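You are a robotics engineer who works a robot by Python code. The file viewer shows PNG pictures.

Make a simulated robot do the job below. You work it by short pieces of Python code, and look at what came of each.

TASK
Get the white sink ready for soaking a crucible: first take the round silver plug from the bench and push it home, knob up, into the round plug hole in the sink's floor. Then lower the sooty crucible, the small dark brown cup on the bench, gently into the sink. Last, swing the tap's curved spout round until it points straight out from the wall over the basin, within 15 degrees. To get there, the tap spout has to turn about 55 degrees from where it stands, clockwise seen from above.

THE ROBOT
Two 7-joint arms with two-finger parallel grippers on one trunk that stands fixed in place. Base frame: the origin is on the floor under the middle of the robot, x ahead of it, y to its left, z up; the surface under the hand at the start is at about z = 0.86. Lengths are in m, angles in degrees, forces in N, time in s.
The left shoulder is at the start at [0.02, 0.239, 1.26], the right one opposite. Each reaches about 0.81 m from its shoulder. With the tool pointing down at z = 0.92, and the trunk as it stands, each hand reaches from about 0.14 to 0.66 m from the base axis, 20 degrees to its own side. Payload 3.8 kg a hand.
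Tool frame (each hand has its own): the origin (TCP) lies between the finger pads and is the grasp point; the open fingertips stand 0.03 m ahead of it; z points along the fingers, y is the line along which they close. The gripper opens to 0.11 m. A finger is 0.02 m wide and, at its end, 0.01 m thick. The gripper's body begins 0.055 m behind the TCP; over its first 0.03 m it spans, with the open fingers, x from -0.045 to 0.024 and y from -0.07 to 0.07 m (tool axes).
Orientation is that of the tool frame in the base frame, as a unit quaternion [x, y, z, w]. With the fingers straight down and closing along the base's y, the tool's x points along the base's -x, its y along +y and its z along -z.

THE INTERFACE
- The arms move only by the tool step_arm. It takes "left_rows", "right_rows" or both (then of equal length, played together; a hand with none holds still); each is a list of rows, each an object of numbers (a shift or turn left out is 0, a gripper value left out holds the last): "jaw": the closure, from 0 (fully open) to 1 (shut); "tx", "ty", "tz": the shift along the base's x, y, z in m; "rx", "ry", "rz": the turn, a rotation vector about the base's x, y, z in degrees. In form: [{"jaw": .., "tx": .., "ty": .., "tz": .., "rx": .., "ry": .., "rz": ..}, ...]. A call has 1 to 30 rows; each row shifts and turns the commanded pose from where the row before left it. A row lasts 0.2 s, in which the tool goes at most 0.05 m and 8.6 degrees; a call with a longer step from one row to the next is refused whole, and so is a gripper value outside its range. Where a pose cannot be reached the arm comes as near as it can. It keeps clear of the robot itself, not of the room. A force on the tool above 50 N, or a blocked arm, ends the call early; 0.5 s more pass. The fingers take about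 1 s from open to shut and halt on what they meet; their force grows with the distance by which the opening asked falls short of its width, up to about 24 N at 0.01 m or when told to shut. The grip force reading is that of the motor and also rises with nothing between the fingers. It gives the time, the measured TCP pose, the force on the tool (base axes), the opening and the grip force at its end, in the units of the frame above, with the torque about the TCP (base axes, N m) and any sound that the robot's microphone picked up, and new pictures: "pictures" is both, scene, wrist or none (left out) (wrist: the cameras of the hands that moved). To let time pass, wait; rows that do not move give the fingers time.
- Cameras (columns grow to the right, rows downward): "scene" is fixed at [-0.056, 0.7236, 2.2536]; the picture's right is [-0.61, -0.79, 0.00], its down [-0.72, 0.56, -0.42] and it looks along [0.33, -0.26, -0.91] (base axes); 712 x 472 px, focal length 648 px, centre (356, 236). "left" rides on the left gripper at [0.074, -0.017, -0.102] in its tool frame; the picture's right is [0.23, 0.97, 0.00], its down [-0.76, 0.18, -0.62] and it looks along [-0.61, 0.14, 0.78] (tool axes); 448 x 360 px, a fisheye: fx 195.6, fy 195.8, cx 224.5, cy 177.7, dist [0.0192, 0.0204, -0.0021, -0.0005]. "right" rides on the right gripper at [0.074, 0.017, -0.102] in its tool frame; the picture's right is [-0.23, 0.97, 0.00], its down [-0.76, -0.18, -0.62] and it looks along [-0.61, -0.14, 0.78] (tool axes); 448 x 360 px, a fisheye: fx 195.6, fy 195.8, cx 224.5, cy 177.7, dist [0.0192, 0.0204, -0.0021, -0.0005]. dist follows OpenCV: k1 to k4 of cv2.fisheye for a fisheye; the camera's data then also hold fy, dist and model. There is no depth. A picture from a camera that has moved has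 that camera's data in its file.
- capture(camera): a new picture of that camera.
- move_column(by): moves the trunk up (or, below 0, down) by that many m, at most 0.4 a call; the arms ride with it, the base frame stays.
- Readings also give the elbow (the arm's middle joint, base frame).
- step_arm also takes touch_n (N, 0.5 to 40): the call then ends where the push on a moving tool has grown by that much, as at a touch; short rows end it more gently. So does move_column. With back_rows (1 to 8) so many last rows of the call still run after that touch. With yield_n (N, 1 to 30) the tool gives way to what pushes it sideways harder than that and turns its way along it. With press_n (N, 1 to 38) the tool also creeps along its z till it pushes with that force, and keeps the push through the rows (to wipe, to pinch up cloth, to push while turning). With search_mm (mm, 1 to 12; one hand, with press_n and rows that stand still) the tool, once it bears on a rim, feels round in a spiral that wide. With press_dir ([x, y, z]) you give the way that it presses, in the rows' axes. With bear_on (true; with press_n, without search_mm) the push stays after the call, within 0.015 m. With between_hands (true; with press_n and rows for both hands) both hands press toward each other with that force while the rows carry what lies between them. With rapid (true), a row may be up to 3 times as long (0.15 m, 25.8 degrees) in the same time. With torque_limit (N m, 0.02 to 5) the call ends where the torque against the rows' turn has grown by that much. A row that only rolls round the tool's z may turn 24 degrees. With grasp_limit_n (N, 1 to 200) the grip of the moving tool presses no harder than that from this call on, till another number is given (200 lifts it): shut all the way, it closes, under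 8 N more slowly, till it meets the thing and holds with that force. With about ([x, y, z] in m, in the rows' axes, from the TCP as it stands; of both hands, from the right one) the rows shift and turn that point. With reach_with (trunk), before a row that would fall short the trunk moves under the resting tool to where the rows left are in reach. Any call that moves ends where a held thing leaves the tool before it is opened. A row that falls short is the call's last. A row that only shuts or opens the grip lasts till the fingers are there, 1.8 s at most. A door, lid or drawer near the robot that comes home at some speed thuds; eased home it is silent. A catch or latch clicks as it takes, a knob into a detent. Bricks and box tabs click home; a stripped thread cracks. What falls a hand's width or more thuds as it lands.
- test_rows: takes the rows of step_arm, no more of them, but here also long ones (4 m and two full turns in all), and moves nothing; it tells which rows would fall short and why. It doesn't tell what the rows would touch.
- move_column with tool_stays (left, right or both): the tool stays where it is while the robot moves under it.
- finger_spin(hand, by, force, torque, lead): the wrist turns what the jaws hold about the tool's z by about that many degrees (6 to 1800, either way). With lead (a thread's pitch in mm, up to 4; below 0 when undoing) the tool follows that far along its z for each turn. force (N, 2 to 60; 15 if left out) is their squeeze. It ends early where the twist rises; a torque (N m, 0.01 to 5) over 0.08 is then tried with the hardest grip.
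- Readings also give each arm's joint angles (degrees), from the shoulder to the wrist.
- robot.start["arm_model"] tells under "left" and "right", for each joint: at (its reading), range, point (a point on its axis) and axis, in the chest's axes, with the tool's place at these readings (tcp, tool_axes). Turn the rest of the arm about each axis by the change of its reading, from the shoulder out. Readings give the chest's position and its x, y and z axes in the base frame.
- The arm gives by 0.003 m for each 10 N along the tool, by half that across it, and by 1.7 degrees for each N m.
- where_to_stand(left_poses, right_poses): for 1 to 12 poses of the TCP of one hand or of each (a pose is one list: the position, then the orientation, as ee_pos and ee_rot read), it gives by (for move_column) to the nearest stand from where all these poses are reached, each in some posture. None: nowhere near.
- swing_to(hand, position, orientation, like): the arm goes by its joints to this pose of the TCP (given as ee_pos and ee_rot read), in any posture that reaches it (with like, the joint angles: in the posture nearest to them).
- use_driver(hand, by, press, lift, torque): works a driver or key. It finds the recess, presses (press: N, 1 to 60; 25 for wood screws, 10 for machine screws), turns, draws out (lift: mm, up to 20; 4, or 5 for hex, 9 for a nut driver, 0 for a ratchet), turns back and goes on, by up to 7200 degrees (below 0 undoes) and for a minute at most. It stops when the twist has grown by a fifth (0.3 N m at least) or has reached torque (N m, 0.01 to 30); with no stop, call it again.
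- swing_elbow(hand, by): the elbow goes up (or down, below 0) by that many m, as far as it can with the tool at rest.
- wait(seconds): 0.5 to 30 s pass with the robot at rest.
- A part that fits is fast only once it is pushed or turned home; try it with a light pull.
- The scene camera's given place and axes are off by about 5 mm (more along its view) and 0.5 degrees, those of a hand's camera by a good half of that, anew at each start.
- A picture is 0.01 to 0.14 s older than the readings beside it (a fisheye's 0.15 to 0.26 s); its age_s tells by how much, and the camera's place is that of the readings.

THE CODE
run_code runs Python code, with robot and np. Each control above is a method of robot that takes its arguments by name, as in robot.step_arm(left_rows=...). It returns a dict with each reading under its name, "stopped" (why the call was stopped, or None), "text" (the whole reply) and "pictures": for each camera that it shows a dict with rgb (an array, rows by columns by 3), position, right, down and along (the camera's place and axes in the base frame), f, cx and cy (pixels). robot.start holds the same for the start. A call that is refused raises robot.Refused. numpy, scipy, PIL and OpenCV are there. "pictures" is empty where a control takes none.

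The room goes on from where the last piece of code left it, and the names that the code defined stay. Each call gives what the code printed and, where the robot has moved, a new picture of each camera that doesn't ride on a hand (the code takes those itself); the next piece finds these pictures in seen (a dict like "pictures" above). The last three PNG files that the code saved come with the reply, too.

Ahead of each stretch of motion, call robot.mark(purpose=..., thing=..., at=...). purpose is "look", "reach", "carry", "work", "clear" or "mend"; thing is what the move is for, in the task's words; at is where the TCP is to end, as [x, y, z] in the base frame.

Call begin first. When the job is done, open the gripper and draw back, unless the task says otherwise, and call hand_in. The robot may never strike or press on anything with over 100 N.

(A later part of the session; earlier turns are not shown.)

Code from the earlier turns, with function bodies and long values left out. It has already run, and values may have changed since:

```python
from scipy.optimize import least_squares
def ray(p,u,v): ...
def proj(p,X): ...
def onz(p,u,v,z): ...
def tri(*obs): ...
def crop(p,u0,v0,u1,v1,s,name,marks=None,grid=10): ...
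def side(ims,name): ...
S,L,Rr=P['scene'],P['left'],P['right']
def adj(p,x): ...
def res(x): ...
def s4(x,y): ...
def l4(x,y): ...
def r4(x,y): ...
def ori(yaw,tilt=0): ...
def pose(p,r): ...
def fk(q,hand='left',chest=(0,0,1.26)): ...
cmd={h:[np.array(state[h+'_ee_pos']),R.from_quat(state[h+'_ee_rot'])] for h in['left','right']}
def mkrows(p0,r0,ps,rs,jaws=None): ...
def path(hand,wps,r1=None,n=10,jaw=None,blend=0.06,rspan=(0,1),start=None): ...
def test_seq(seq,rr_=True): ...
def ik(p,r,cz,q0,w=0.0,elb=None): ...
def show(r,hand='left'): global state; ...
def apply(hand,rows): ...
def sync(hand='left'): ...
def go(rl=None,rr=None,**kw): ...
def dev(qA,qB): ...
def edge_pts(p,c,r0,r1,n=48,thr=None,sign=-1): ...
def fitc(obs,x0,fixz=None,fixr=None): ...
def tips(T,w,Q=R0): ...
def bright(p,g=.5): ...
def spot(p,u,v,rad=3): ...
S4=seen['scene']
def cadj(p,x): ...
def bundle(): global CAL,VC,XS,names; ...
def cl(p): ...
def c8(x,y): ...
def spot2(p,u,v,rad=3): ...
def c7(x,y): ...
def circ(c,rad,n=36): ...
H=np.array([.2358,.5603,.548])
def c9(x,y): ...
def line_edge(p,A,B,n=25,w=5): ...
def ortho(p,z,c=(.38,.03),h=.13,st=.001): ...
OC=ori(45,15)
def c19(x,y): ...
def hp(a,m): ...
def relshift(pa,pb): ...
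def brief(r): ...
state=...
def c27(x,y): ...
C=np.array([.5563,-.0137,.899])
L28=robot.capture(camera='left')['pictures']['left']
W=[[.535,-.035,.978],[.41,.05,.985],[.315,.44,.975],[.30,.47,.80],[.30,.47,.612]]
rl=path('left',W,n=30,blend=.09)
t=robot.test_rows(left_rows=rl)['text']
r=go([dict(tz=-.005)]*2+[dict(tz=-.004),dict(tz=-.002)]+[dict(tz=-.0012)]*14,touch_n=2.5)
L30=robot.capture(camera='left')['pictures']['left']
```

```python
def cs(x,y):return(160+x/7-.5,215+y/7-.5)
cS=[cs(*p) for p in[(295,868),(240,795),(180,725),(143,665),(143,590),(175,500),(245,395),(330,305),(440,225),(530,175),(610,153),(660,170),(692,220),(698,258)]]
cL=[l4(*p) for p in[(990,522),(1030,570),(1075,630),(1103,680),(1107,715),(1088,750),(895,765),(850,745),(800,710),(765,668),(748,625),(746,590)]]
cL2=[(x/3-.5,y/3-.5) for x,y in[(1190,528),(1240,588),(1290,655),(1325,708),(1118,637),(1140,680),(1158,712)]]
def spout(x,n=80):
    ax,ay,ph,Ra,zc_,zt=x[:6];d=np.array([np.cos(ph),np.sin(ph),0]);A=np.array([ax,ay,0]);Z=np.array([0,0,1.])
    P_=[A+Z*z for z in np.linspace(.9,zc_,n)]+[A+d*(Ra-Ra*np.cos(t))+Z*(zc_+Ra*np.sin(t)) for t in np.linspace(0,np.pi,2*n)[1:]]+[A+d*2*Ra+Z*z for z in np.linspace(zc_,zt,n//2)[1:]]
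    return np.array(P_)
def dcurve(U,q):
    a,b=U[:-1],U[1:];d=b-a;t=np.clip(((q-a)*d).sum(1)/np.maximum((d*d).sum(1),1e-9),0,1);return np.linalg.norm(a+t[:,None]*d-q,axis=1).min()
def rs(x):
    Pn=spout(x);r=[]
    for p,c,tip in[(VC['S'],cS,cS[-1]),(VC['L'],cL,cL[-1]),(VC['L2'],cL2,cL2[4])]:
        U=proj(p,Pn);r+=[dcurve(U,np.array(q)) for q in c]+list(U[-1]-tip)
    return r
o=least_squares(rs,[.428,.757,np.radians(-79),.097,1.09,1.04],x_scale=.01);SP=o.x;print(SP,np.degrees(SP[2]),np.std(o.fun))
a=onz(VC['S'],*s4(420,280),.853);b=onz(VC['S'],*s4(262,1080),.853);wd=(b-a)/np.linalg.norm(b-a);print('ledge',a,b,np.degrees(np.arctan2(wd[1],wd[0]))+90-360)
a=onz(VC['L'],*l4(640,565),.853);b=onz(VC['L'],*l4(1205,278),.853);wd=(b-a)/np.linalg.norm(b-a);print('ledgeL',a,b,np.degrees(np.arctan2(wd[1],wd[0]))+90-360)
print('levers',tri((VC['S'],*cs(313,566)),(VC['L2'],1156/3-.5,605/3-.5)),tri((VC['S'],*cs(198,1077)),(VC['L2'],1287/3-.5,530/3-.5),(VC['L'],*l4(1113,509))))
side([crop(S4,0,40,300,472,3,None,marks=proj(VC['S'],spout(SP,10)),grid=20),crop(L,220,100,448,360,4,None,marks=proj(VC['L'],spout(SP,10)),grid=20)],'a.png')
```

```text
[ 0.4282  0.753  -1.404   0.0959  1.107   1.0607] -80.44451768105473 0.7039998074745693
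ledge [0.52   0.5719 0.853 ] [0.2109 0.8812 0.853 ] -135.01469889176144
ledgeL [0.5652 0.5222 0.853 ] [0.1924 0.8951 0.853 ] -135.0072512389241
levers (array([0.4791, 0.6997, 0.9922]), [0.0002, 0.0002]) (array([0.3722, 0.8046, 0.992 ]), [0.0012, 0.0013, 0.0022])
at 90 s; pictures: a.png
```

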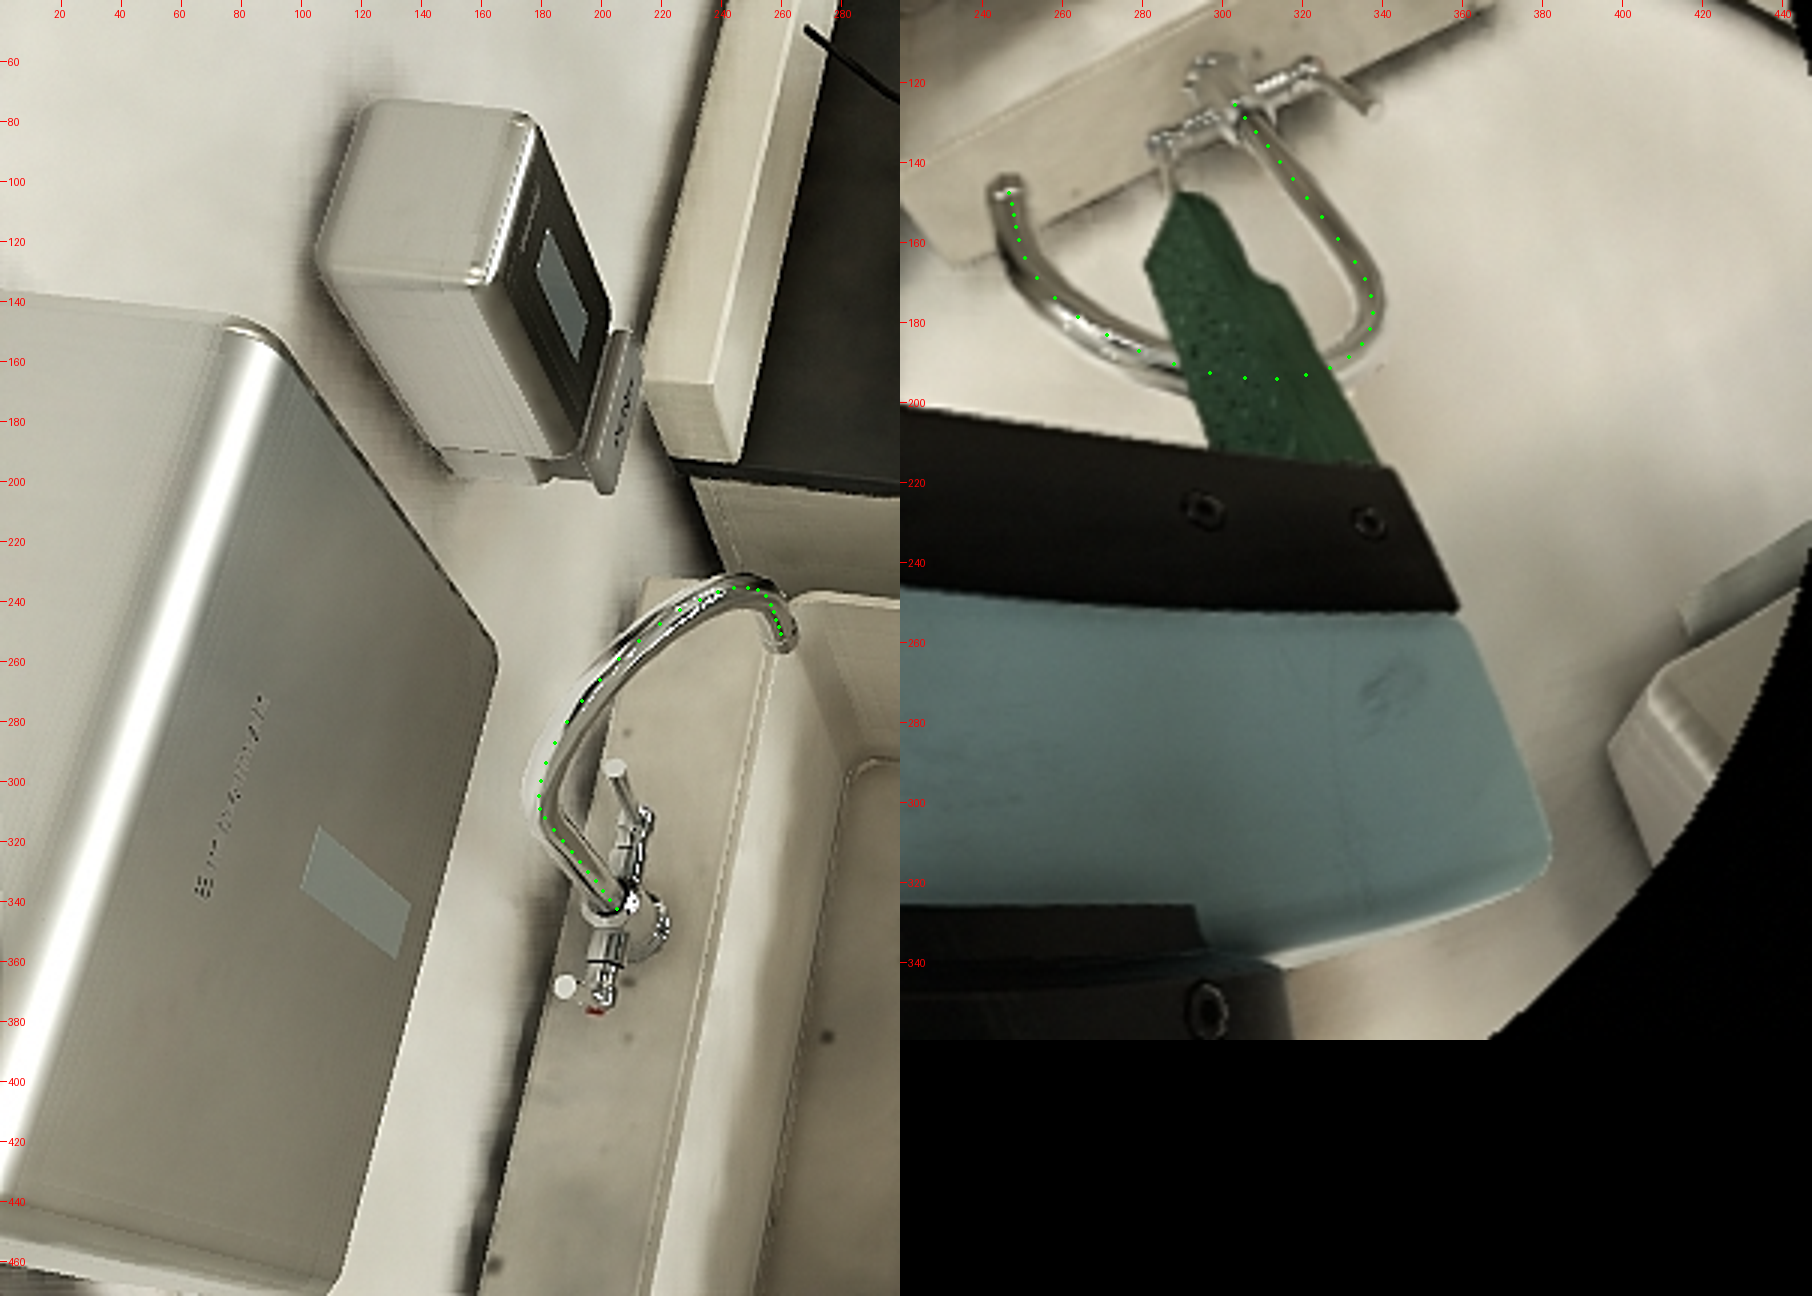

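```python
nw=np.array([1,1,0])/2**.5;tw=np.array([-1,1,0])/2**.5;dw=nw@XS['ledge']
def onpl(p,u,v,n,d):
    o,dd=ray(p,u,v);return o+dd*(d-n@o)/(n@dd)
Sv=VC['S']
b0=onpl(Sv,150,198,nw,dw);t0=onpl(Sv,105,128,nw,dw);print('soap back',b0,t0)
soap=[onpl(Sv,*uv,tw,tw@t0) for uv in[(162,134),(192,190),(204,203)]];print(soap)
print('towel',tri((Sv,165,258),(VC['L'],396.5,286)))
A=np.array([SP[0],SP[1],0])
def sp_pose(ph,el,tilt,back=0):
    d=np.array([np.cos(np.radians(ph)),np.sin(np.radians(ph)),0]);e=np.radians(el)
    o_=ori(ph+180,tilt)
    return A+d*SP[3]*(1+np.cos(e))+[0,0,SP[4]+SP[3]*np.sin(e)]-o_.apply([0,0,back]),o_
ph0=np.degrees(SP[2])
for el,tilt in[(45,45),(30,55),(20,65),(55,35)]:
    seq=[(cmd['left'][0]+[0,0,.1],OC),([.33,.44,.98],ori(65,25)),sp_pose(ph0,el,tilt,.08),sp_pose(ph0,el,tilt,.008)]+[sp_pose(p,el,tilt,.008) for p in(-100,-118,-135)]+[sp_pose(-135,el,tilt,.09)]
    print(el,tilt,seq[2][0],seq[3][0],test_seq(seq,False))
    p,o_=seq[3]
    B=np.array([p+o_.apply([x,y,z]) for x in(-.045,0,.024) for y in(-.07,.07) for z in(-.055,-.1,-.19)])
    print('  body max n',(B@nw).max(),'min t',(B@tw).min(),'soap n,t',nw@soap[2],tw@soap[2],'dist',min(np.linalg.norm(B-s,axis=1).min() for s in soap))
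    q=np.array(state['left_joint angles'])
    for p,o_ in seq[1:]:
        q,e,pp=ik(np.array(p),o_,1.21,q);print('   ',q.round(0),pp[3].round(2),round(e,3))
```

```text
soap back [0.5666 0.6833 1.2655] [0.5646 0.6852 1.4798]
[array([0.5071, 0.6278, 1.4791]), array([0.504 , 0.6246, 1.3174]), array([0.4967, 0.6173, 1.2741])]
towel (array([0.4043, 0.7173, 1.3838]), [0.0104, 0.0104])
45 45 [0.4648 0.5358 1.2314] [0.4563 0.586  1.1805] every row is in reach
  body max n 0.7899772980287889 min t -0.07214753293202135 soap n,t 0.7877221529617446 0.0852882229136725 dist 0.0460899782893733
    [ 72.  86. -84. 131.  58. -91. 112.] [0.07 0.56 1.2 ] 0.0
    [ 127.   53. -119.   78.   68. -115.  108.] [0.2  0.48 1.33] 0.0
    [ 123.   59. -121.   79.   64. -108.  107.] [0.18 0.5  1.3 ] 0.0
    [ 131.   78. -119.  104.   55. -107.   93.] [0.1  0.55 1.26] 0.0
    [ 135.   96. -112.  117.   51. -102.   70.] [0.02 0.56 1.2 ] 0.0
    [ 134.  110. -101.  118.   56.  -93.   43.] [-0.04  0.55  1.15] 0.0
    [ 138.  108.  -91.  125.   63. -109.   44.] [-0.03  0.55  1.16] 0.0
30 55 [0.4688 0.512  1.2009] [0.459  0.5701 1.1596] every row is in reach
  body max n 0.77356354681299 min t -0.10002275537393192 soap n,t 0.7877221529617446 0.0852882229136725 dist 0.07935249781070039
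    [ 72.  86. -84. 131.  58. -91. 112.] [0.07 0.56 1.2 ] 0.0
    [ 125.   49. -127.   84.   66. -115.  118.] [0.22 0.47 1.33] 0.0
    [ 123.   56. -129.   84.   60. -109.  115.] [0.2  0.49 1.3 ] 0.0
    [ 133.   77. -128.  112.   46. -108.  102.] [0.1  0.55 1.26] 0.0
    [ 135.  101. -118.  127.   37. -100.   75.] [0.01 0.56 1.18] 0.0
    [119. 117. -96. 128.  48. -80.  51.] [-0.09  0.54  1.15] 0.0
    [122. 119. -84. 138.  57. -94.  51.] [-0.09  0.53  1.14] 0.0
20 65 [0.4711 0.4981 1.1736] [0.4603 0.5625 1.1432] left hand would fall short: row 8 (row 8: joint 4 at its end (1 is at the shoulder); short by 0.025 m and 0.0 degrees; the last pose is in reach with the trunk moved by -0.1 m; with reach_with the robot looks for a place from which the rows are in reach)
  body max n 0.7623441527548589 min t -0.11688376940070823 soap n,t 0.7877221529617446 0.0852882229136725 dist 0.10638560167879257
    [ 72.  86. -84. 131.  58. -91. 112.] [0.07 0.56 1.2 ] 0.0
    [ 124.   44. -135.   87.   65. -115.  125.] [0.24 0.45 1.33] 0.0
    [ 122.   51. -138.   86.   58. -109.  122.] [0.21 0.48 1.31] 0.0
    [ 137.   74. -142.  116.   39. -109.  112.] [0.11 0.54 1.27] 0.0
    [ 139.  105. -129.  132.   21.  -99.   79.] [-0.01  0.56  1.15] 0.0
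    [107. 123. -96. 134.  33. -66.  64.] [-0.12  0.53  1.16] 0.0
    [ 53. 142. -62. 144.  38. -45.  94.] [-0.16  0.46  1.37] 0.013
55 35 [0.4609 0.559  1.2511] [0.454  0.5997 1.1921] every row is in reach
  body max n 0.8052037769648251 min t -0.042369522835236206 soap n,t 0.7877221529617446 0.0852882229136725 dist 0.027801270451790833
    [ 72.  86. -84. 131.  58. -91. 112.] [0.07 0.56 1.2 ] 0.0
    [ 126.   55. -111.   70.   70. -115.  100.] [0.19 0.49 1.32] 0.0
    [ 121.   61. -112.   72.   67. -108.  100.] [0.18 0.51 1.29] 0.0
    [ 127.   78. -110.   95.   63. -107.   86.] [0.1  0.55 1.26] 0.0
    [ 131.   92. -105.  106.   61. -104.   65.] [0.04 0.56 1.22] 0.0
    [ 134.  102. -100.  107.   64.  -99.   40.] [-0.01  0.56  1.18] 0.0
    [ 140.   99.  -92.  110.   68. -114.   41.] [0.01 0.56 1.19] 0.0
at 90 s; pictures: scene
```

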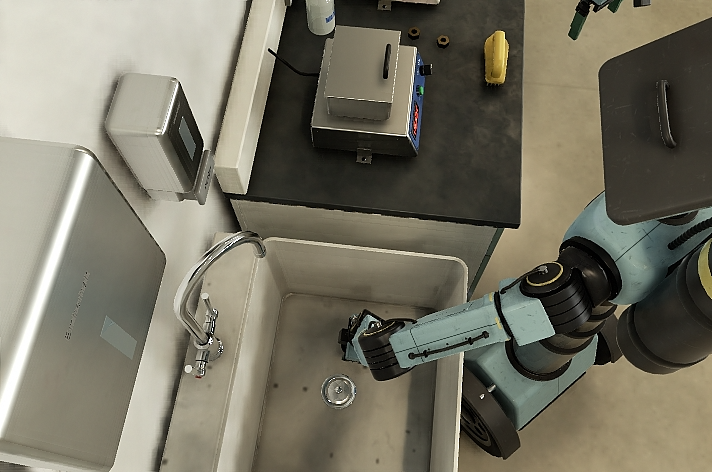

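```python
EL,TI=3,55
pg,og=sp_pose(ph0,EL,TI,.085);gp,_=sp_pose(ph0,EL,TI,.005)
def soapdist(p,o_):
    B=np.array([p+o_.apply([x,y,z]) for x in(-.047,0,.03) for y in(-.075,.075) for z in(-.055,-.08,-.11,-.15,-.19,-.23)])
    c=np.stack([B@nw,B@tw,B[:,2]],1);return np.linalg.norm(c-np.clip(c,[.785,-.04,1.255],[1,.09,1.5]),axis=1).min()
print(pg,gp,soapdist(pg,og),soapdist(gp,og),[soapdist(*sp_pose(p,EL,TI,.005)).round(3) for p in(-90,-100,-110)])
up=cmd['left'][0]+[-.005,-.005,.07]
W=[[.305,.455,.80],[.35,.43,.99],pg]
t=test_seq([(up,OC),(W[0],OC),(W[1],ori(68,32)),(pg,og),(gp,og)]+[sp_pose(p,EL,TI,.005) for p in(-100,-118,-135)]+[sp_pose(-135,EL,TI,.09)],False);print(t)
if 'short' not in t:
    robot.mark(purpose='clear',thing='sooty crucible',at=[float(x) for x in up])
    r=go([dict(jaw=.35)]+path('left',[up],n=4))
    L31=robot.capture(camera='left')['pictures']['left']
    crop(bright(L31,.7),0,0,448,240,3,'a.png',grid=20)
    rl=path('left',W,og,n=18,blend=.10,rspan=(.25,.95))
    print(robot.test_rows(left_rows=rl)['text'],max(np.linalg.norm([w['tx'],w['ty'],w['tz']]) for w in rl),max(np.linalg.norm([w['rx'],w['ry'],w['rz']]) for w in rl))
```

```text
[0.4716 0.4954 1.1608] [0.4607 0.56   1.1149] 0.056126070169774646 0.05462848793242243 [np.float64(0.084), np.float64(0.108), np.float64(0.132)]
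every row is in reach
stopped: None t 91.3
  ee_pos [0.2954, 0.462, 0.6574]
  ee_rot [-0.379, 0.916, 0.053, 0.121]
  force [0.3, -0.4, 0.2]
  torque [0.01, 0.01, 0.02]
  gripper_width 0.0717
  grasp_force 0.0
  joint angles [46.4, 65.4, -107.9, 90.3, 34.5, -38.0, 109.3]
  elbow [0.1285, 0.5236, 1.0942]
  chest [0.0008, -0.0012, 1.2109]
  > left joints allow a turn about the tool's z of: [300.0, -70.0]
  > stops so far: 1, the hardest at 79 N
every row is in reach 0.03367145450504425 5.805874970607268
at 91 s; pictures: scene, a.png
```

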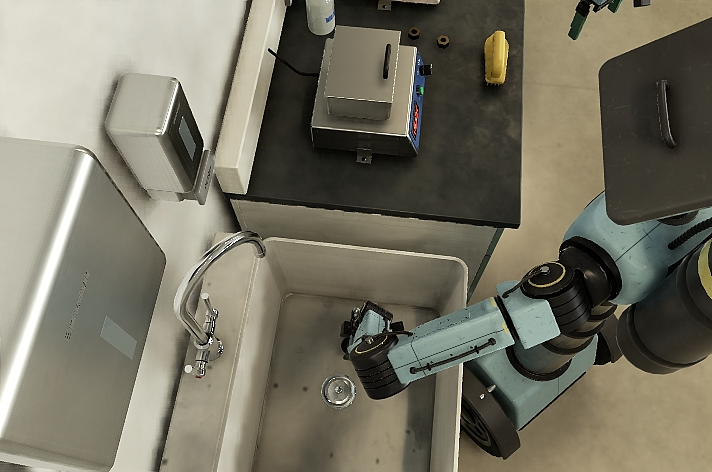

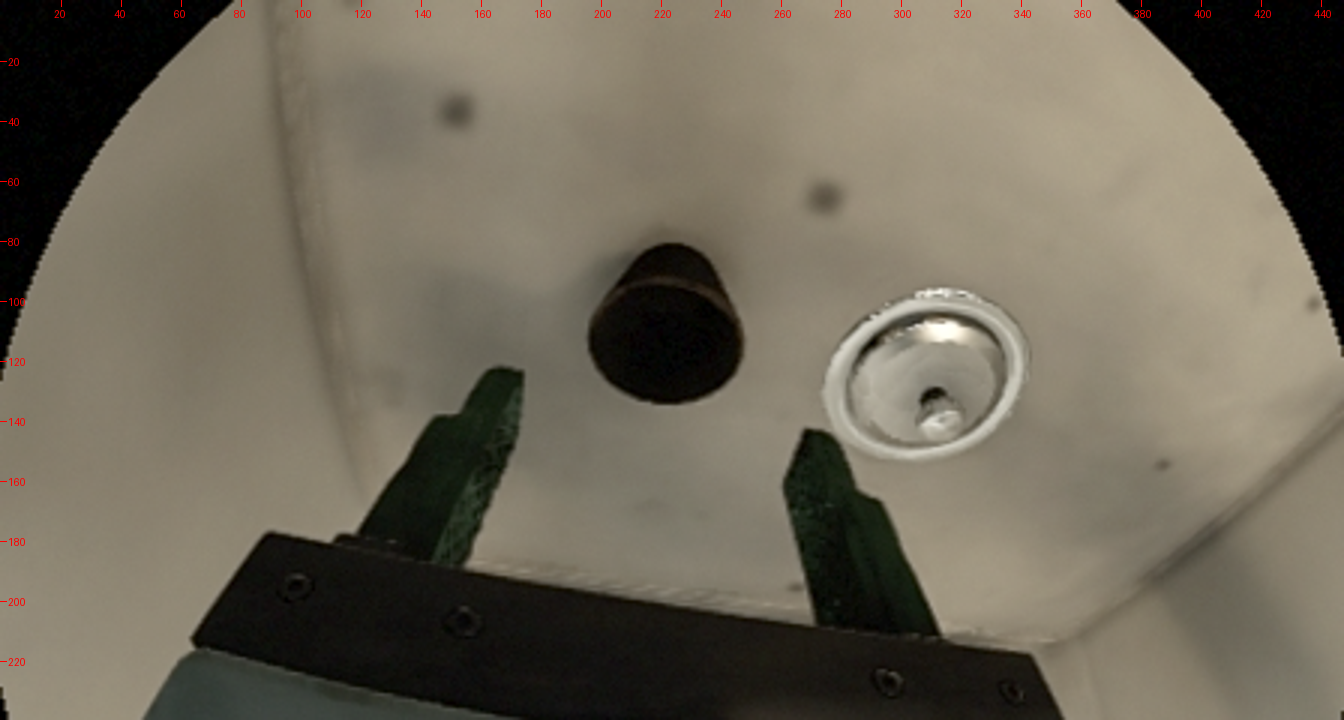

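```python
robot.mark(purpose='reach',thing="tap's curved spout",at=[float(x) for x in gp])
r=go(rl)
L32=robot.capture(camera='left')['pictures']['left']
crop(L32,0,0,448,240,3,'a.png',grid=20,marks=proj(cl(L32),spout(SP,10)))
crop(L32,160,60,290,210,7,'b.png',marks=proj(cl(L32),spout(SP,10)))
```

```text
stopped: None t 95.4
  ee_pos [0.4661, 0.4945, 1.1628]
  ee_rot [0.677, -0.573, -0.354, -0.298]
  force [-1.2, -0.3, 0.1]
  torque [0.02, -0.02, 0.01]
  gripper_width 0.0717
  grasp_force 0.0
  joint angles [120.9, 49.2, -125.9, 87.8, 66.6, -114.9, 123.8]
  elbow [0.2233, 0.469, 1.3126]
  chest [0.0008, -0.0012, 1.2106]
  > left joints allow a turn about the tool's z of: [300.0, -40.0]
  > stops so far: 1, the hardest at 79 N
at 95 s; pictures: scene, a.png, b.png
```

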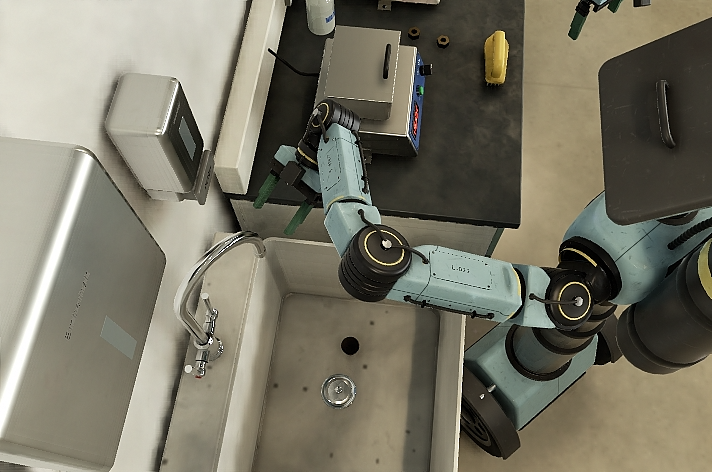

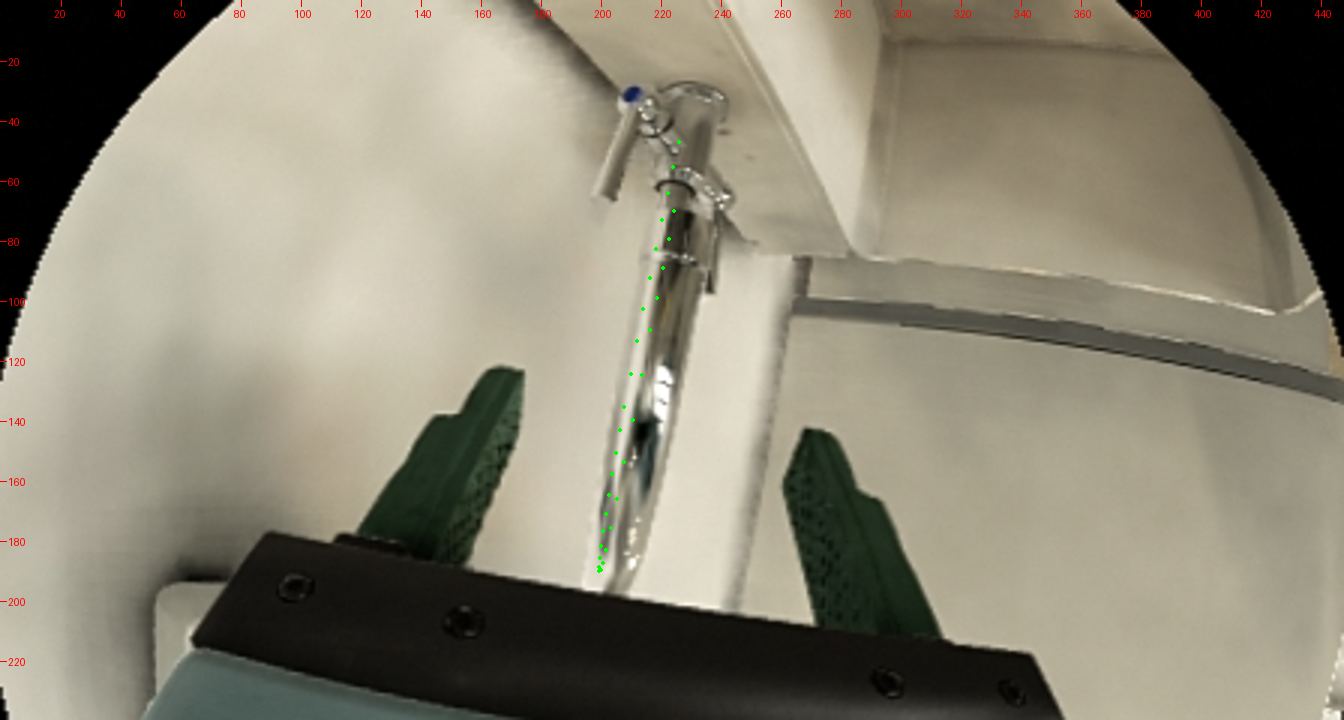

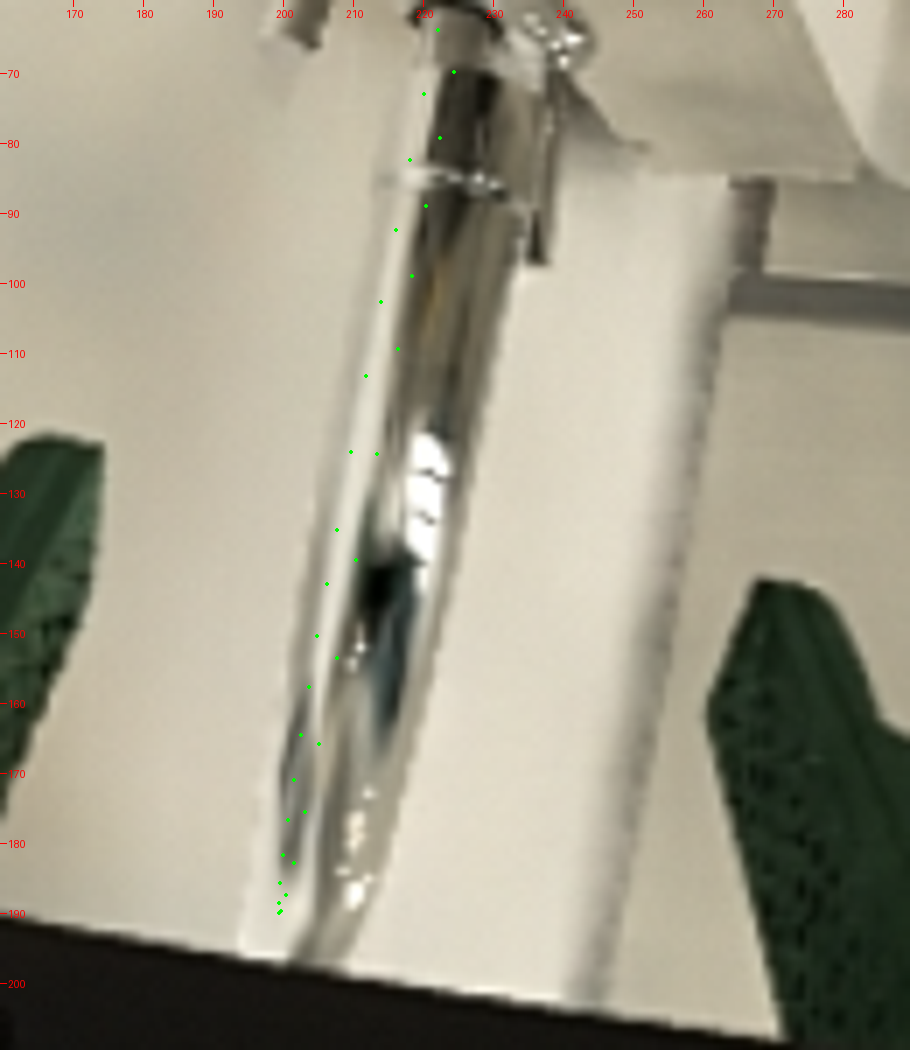

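```python
cL32=[(224.3,63),(226.5,70),(223,90),(219,110),(215,132),(211.5,155),(207,180)]
def rs2(x):
    U=proj(cl(L32),spout(x));return rs(x)+[dcurve(U,np.array(q)) for q in cL32[:1]]+[dcurve(U[160:],np.array(q)) for q in cL32[1:]]
o=least_squares(rs2,SP,x_scale=.01);SP=o.x;print(SP,np.degrees(SP[2]),np.std(o.fun))
A=np.array([SP[0],SP[1],0]);ph0=np.degrees(SP[2]);gp,og=sp_pose(ph0,EL,TI,.005);print(gp)
robot.mark(purpose='reach',thing="tap's curved spout",at=[float(x) for x in gp])
r=go(path('left',[gp],og,n=6,jaw=.45)+[dict(tz=0)])
L33=robot.capture(camera='left')['pictures']['left']
crop(L33,0,0,448,240,3,'a.png',grid=20,marks=proj(cl(L33),spout(SP,10)))
```

```text
[ 0.4273  0.7523 -1.4129  0.096   1.1097  1.0618] -80.95479440615217 0.7835292220549931
[0.4582 0.5587 1.1176]
stopped: None t 97.3
  ee_pos [0.4566, 0.5592, 1.1192]
  ee_rot [0.674, -0.576, -0.352, -0.3]
  force [0.4, 0.4, 0.1]
  torque [0.0, 0.03, 0.0]
  gripper_width 0.061
  grasp_force 0.1
  joint angles [118.9, 56.0, -129.9, 86.7, 60.6, -106.8, 120.8]
  elbow [0.2034, 0.4913, 1.2875]
  chest [0.0008, -0.0014, 1.2109]
  > left joints allow a turn about the tool's z of: [290.0, -50.0]
  > stops so far: 1, the hardest at 79 N
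at 97 s; pictures: scene, a.png
```

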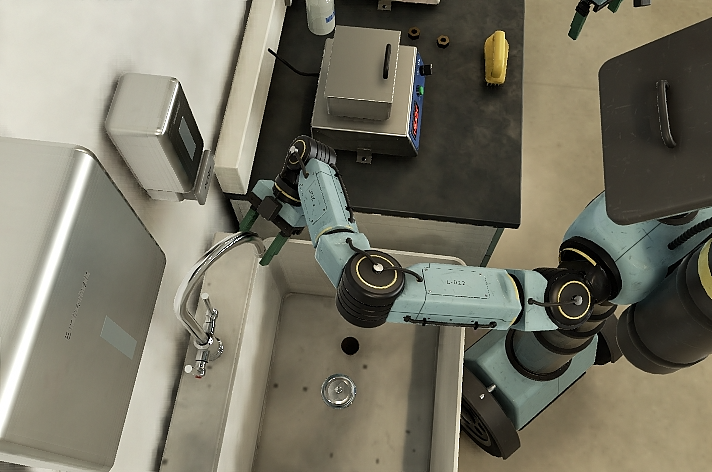

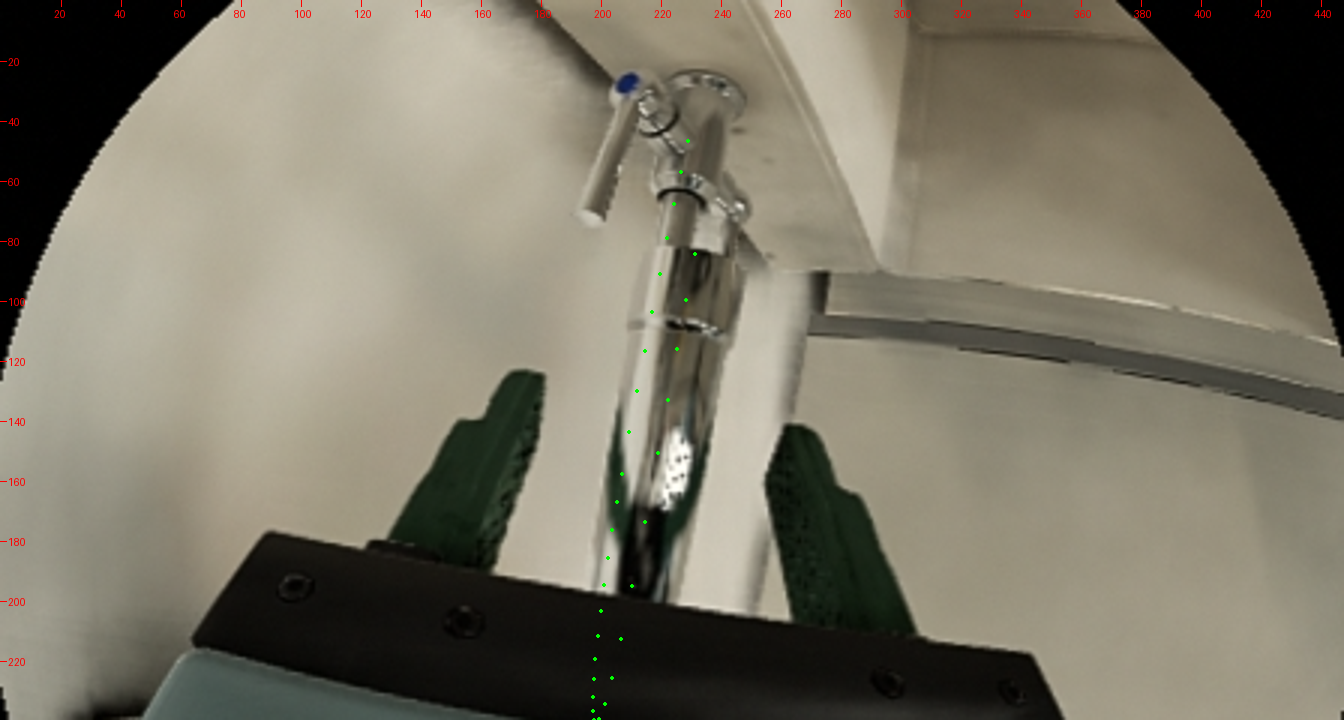

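```python
n=18;v=np.minimum(1,np.minimum(np.arange(n)+1,n-np.arange(n))/3.);u=np.cumsum(v)/v.sum()
ps=[sp_pose(ph0+(-135-ph0)*x,EL,TI,.005) for x in u]
rl=mkrows(*cmd['left'],[p[0] for p in ps],[p[1] for p in ps])
t=robot.test_rows(left_rows=rl)['text'];print(t)
if 'short' not in t:
    r=go([dict(jaw=1.0)],grasp_limit_n=14)
    if not r['stopped'] and .015<r['left_gripper_width']<.03:
        robot.mark(purpose='work',thing="tap's curved spout",at=[float(x) for x in ps[-1][0]])
        r=go(rl)
    L34=robot.capture(camera='left')['pictures']['left']
    SP2=SP.copy();SP2[2]=np.radians(-135)
    crop(L34,0,0,448,240,3,'a.png',grid=20,marks=proj(cl(L34),spout(SP2,10)))
```

```text
every row is in reach
stopped: None t 98.8
  ee_pos [0.4567, 0.5591, 1.1192]
  ee_rot [0.674, -0.576, -0.352, -0.3]
  force [0.1, 0.4, 0.9]
  torque [-0.01, 0.0, 0.01]
  gripper_width 0.0227
  grasp_force 9.0
  joint angles [118.9, 56.0, -129.8, 86.7, 60.6, -106.8, 120.8]
  elbow [0.2034, 0.4913, 1.2875]
  chest [0.0008, -0.0012, 1.2108]
  > left joints allow a turn about the tool's z of: [290.0, -50.0]
  > stops so far: 1, the hardest at 79 N
stopped: None t 102.8
  ee_pos [0.2886, 0.6148, 1.1188]
  ee_rot [-0.338, 0.82, 0.176, 0.428]
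  force [0.2, 0.9, 0.6]
  torque [-0.04, 0.01, -0.06]
  gripper_width 0.0231
  grasp_force 14.7
  joint angles [125.6, 123.1, -106.4, 131.6, 41.7, -77.9, 50.6]
  elbow [-0.0998, 0.5239, 1.1114]
  chest [0.0009, -0.0013, 1.2104]
  > left joints allow a turn about the tool's z of: [320.0, -140.0]
  > stops so far: 1, the hardest at 79 N
at 103 s; pictures: scene, a.png
```

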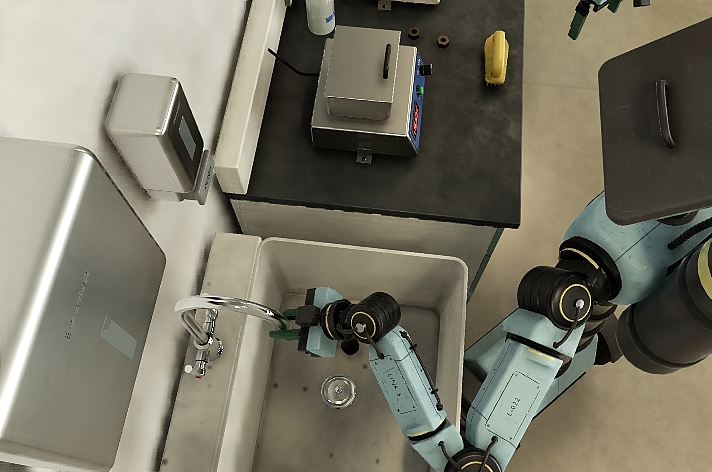

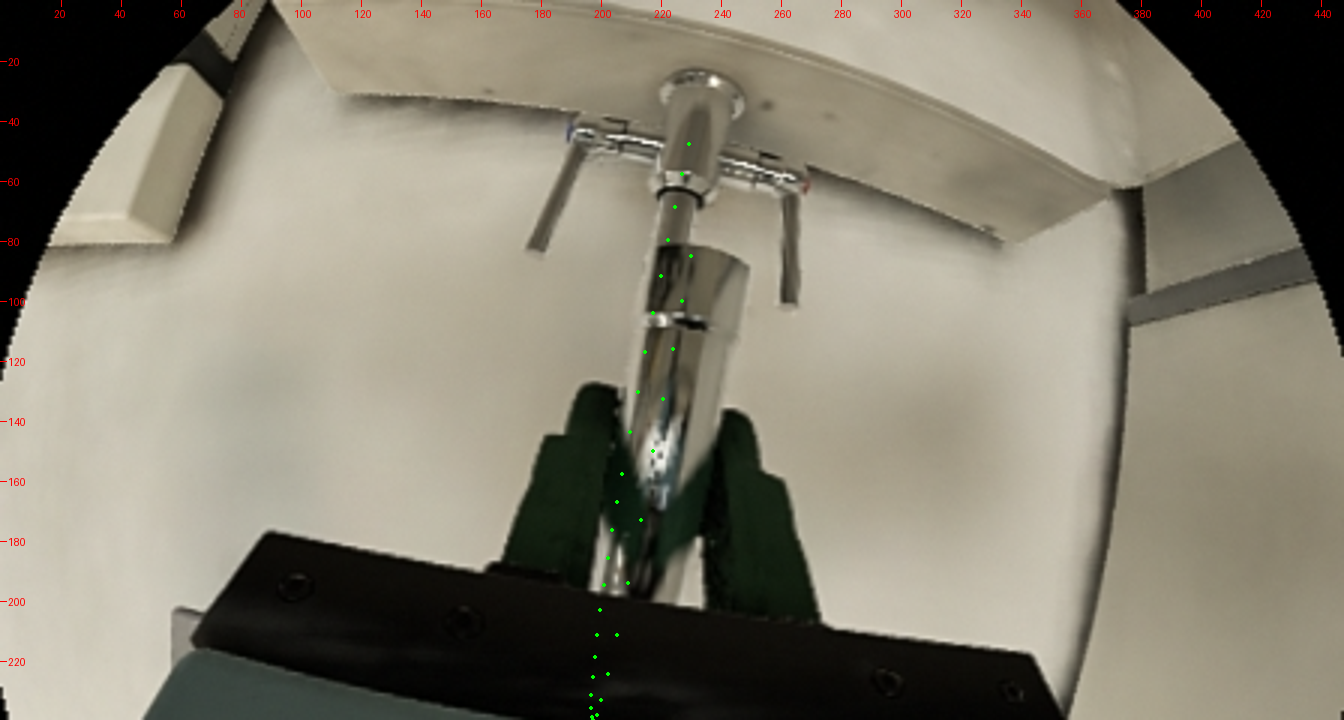

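```python
p1=sp_pose(-135,EL,TI,.06)[0];pe=np.array([.195,.52,1.15])
rl=[dict(jaw=.45)]+path('left',[p1,pe],ori(45,35),n=8,jaw=0.,rspan=(.3,1))
t=robot.test_rows(left_rows=rl)['text'];print(t)
if 'short' not in t:
    robot.mark(purpose='clear',thing="tap's curved spout",at=[float(x) for x in pe])
    r=go(rl)
    Sf=robot.capture(camera='scene')['pictures']['scene'];Lf=robot.capture(camera='left')['pictures']['left']
    mk=[]
    for a in(-150,-135,-120):
        x=SP.copy();x[2]=np.radians(a);mk.append(proj(VC['S'],spout(x,10)))
    crop(Sf,160,260,380,420,6,'a.png',marks=np.concatenate(mk),grid=20)
    crop(Lf,0,0,448,240,3,'b.png',grid=20,marks=proj(cl(Lf),spout(SP2,10)))
    side([crop(S,290,0,530,230,3,None,grid=20),crop(Sf,290,0,530,230,3,None,grid=20)],'c.png')
```

```text
left hand would fall short: row 9 (row 9: joint 4 at its end (1 is at the shoulder); short by 0.01 m and 2.0 degrees; the last pose is in reach with the trunk moved by -0.05 m; with reach_with the robot looks for a place from which the rows are in reach)
at 103 s; pictures: scene
```

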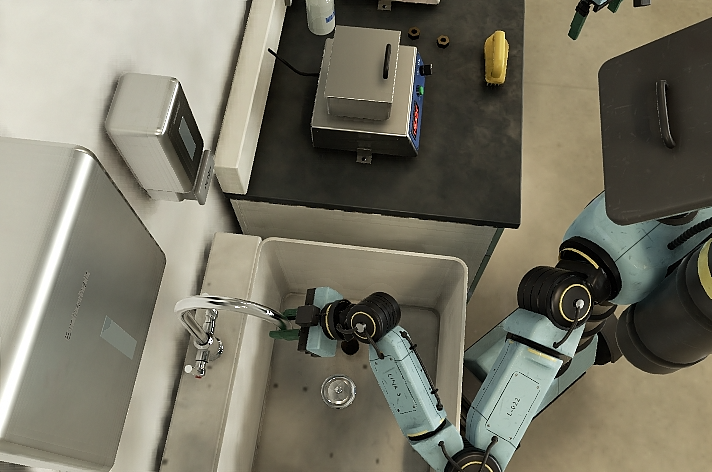

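```python
for pe,oe in[([.225,.50,1.19],ori(45,45)),([.215,.53,1.19],ori(45,45)),([.22,.545,1.18],ori(45,50))]:
    rl=[dict(jaw=.4)]+path('left',[p1,pe],oe,n=8,jaw=0.,rspan=(.3,1))
    t=robot.test_rows(left_rows=rl)['text'];print(pe,t)
    if 'short' not in t:break
if 'short' not in t:
    robot.mark(purpose='clear',thing="tap's curved spout",at=[float(x) for x in pe])
    r=go(rl)
    Sf=robot.capture(camera='scene')['pictures']['scene'];Lf=robot.capture(camera='left')['pictures']['left']
    mk=[]
    for a in(-150,-135,-120):
        x=SP.copy();x[2]=np.radians(a);mk.append(proj(VC['S'],spout(x,10)))
    crop(Sf,160,260,380,420,6,'a.png',marks=np.concatenate(mk),grid=20)
    crop(Lf,0,0,448,240,3,'b.png',grid=20,marks=proj(cl(Lf),spout(SP2,10)))
    side([crop(S,290,0,530,230,3,None,grid=20),crop(Sf,290,0,530,230,3,None,grid=20)],'c.png')
```

```text
[0.225, 0.5, 1.19] left hand would fall short: row 7, 8 (row 7: joint 4 at its end (1 is at the shoulder); short by 0.024 m and 2.0 degrees; the last pose is in reach with the trunk moved by -0.05 m; with reach_with the robot looks for a place from which the rows are in reach)
[0.215, 0.53, 1.19] every row is in reach
stopped: None t 105.7
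  ee_pos [0.2154, 0.532, 1.1901]
  ee_rot [-0.354, 0.853, 0.146, 0.354]
  force [-0.7, 0.2, 0.1]
  torque [-0.03, -0.01, 0.0]
  gripper_width 0.1104
  grasp_force 0.0
  joint angles [120.6, 120.0, -77.8, 143.9, 70.0, -104.5, 55.3]
  elbow [-0.0976, 0.5338, 1.145]
  chest [0.0009, -0.0012, 1.2108]
  > left joints allow a turn about the tool's z of: [230.0, -120.0]
  > stops so far: 1, the hardest at 79 N
at 106 s; pictures: scene, a.png, b.png, c.png
```

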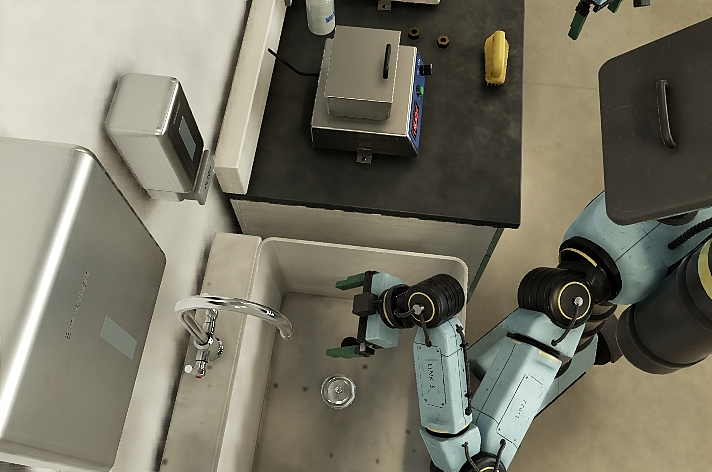

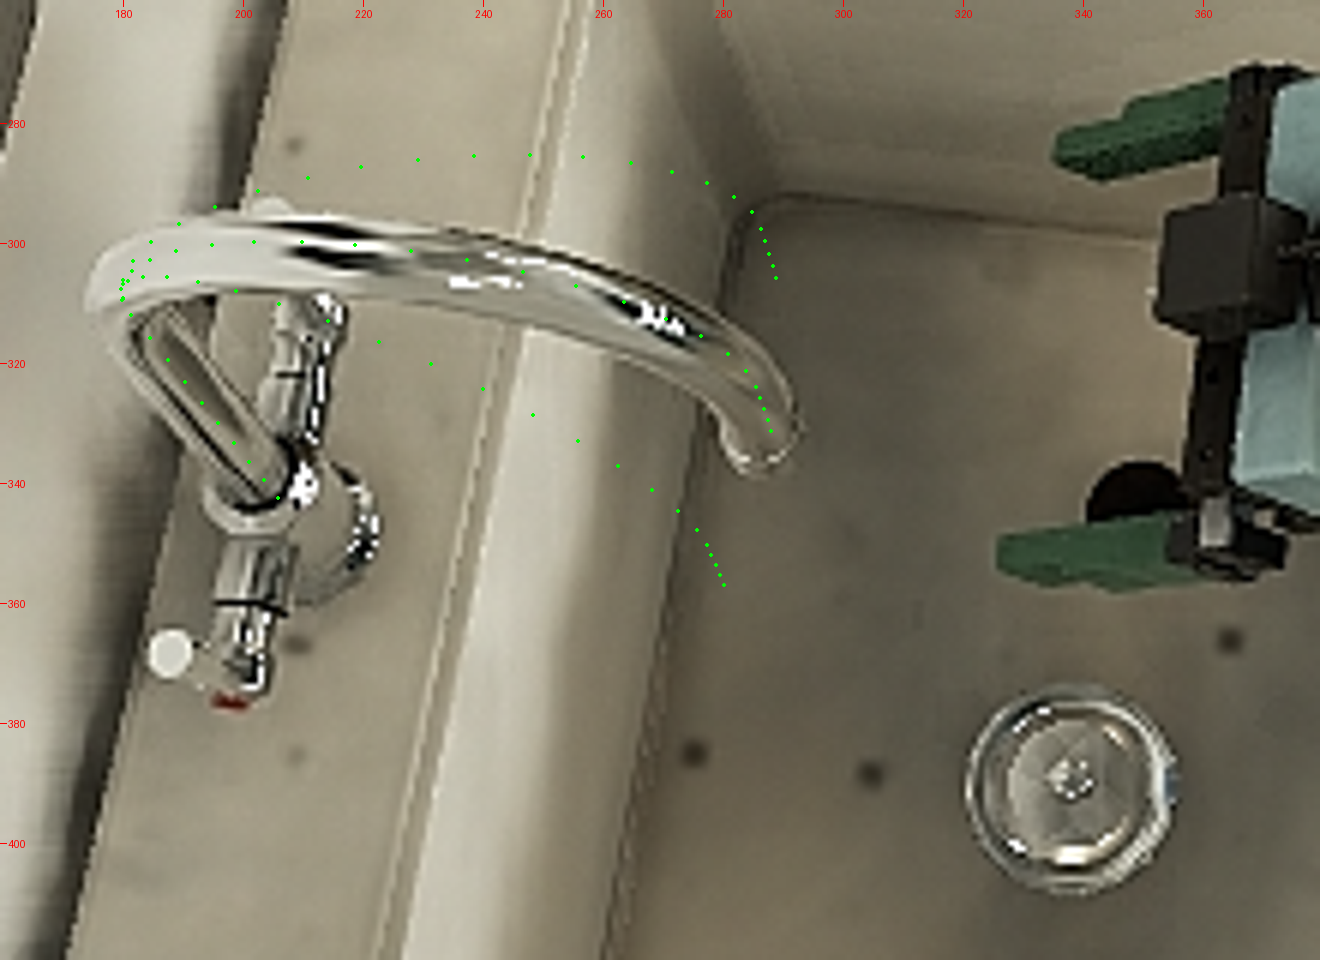

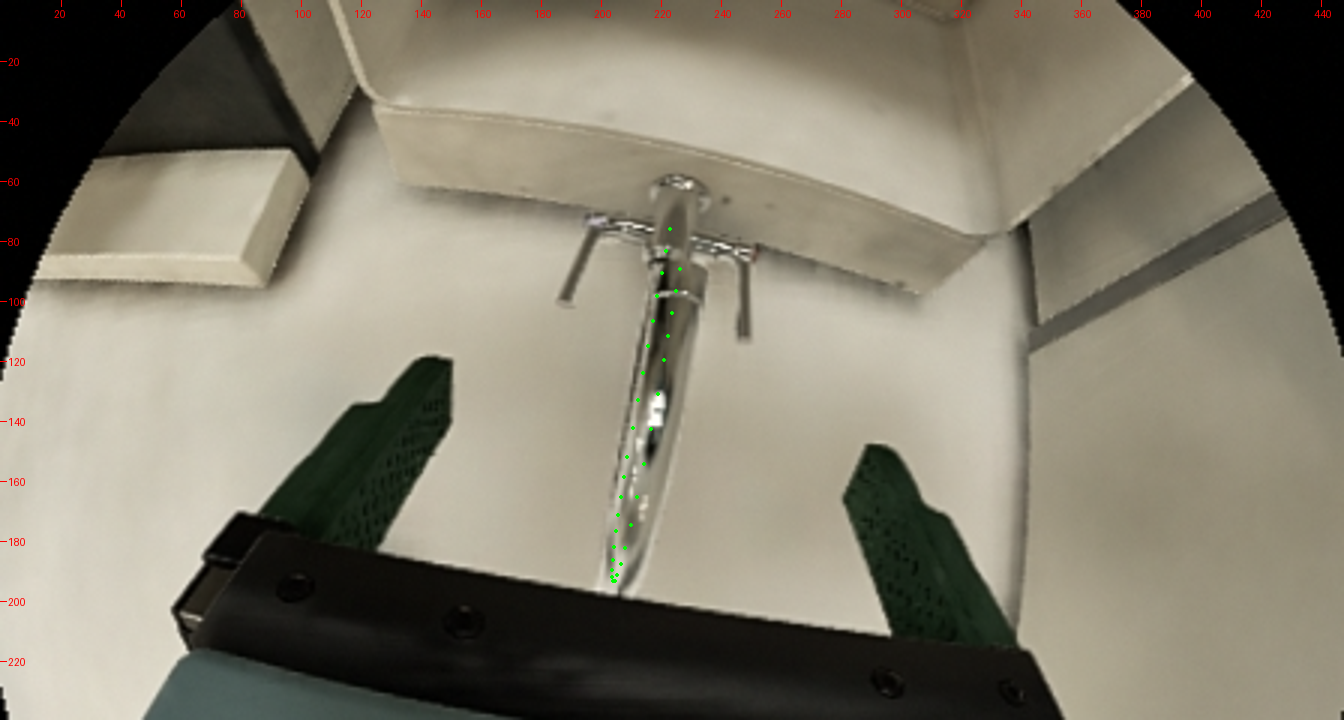

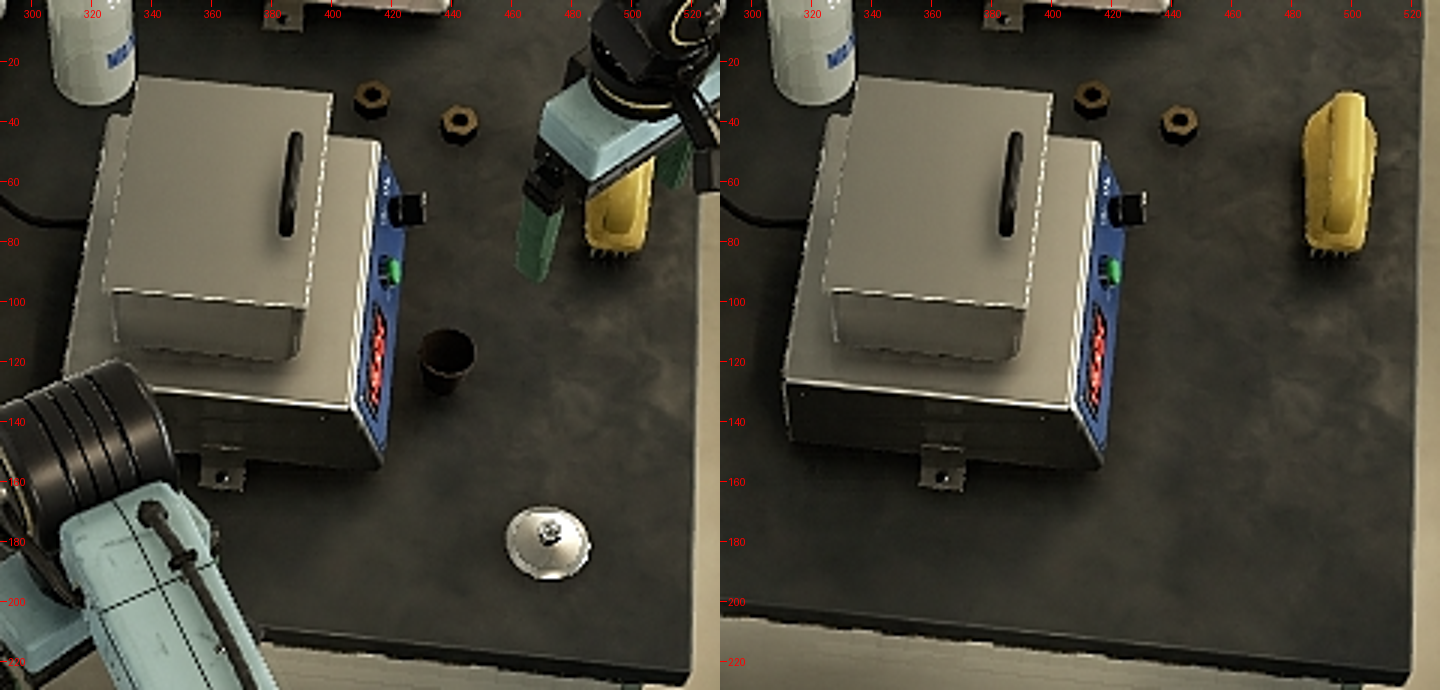

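Request:
hand_in()

```text
Handed in.
```

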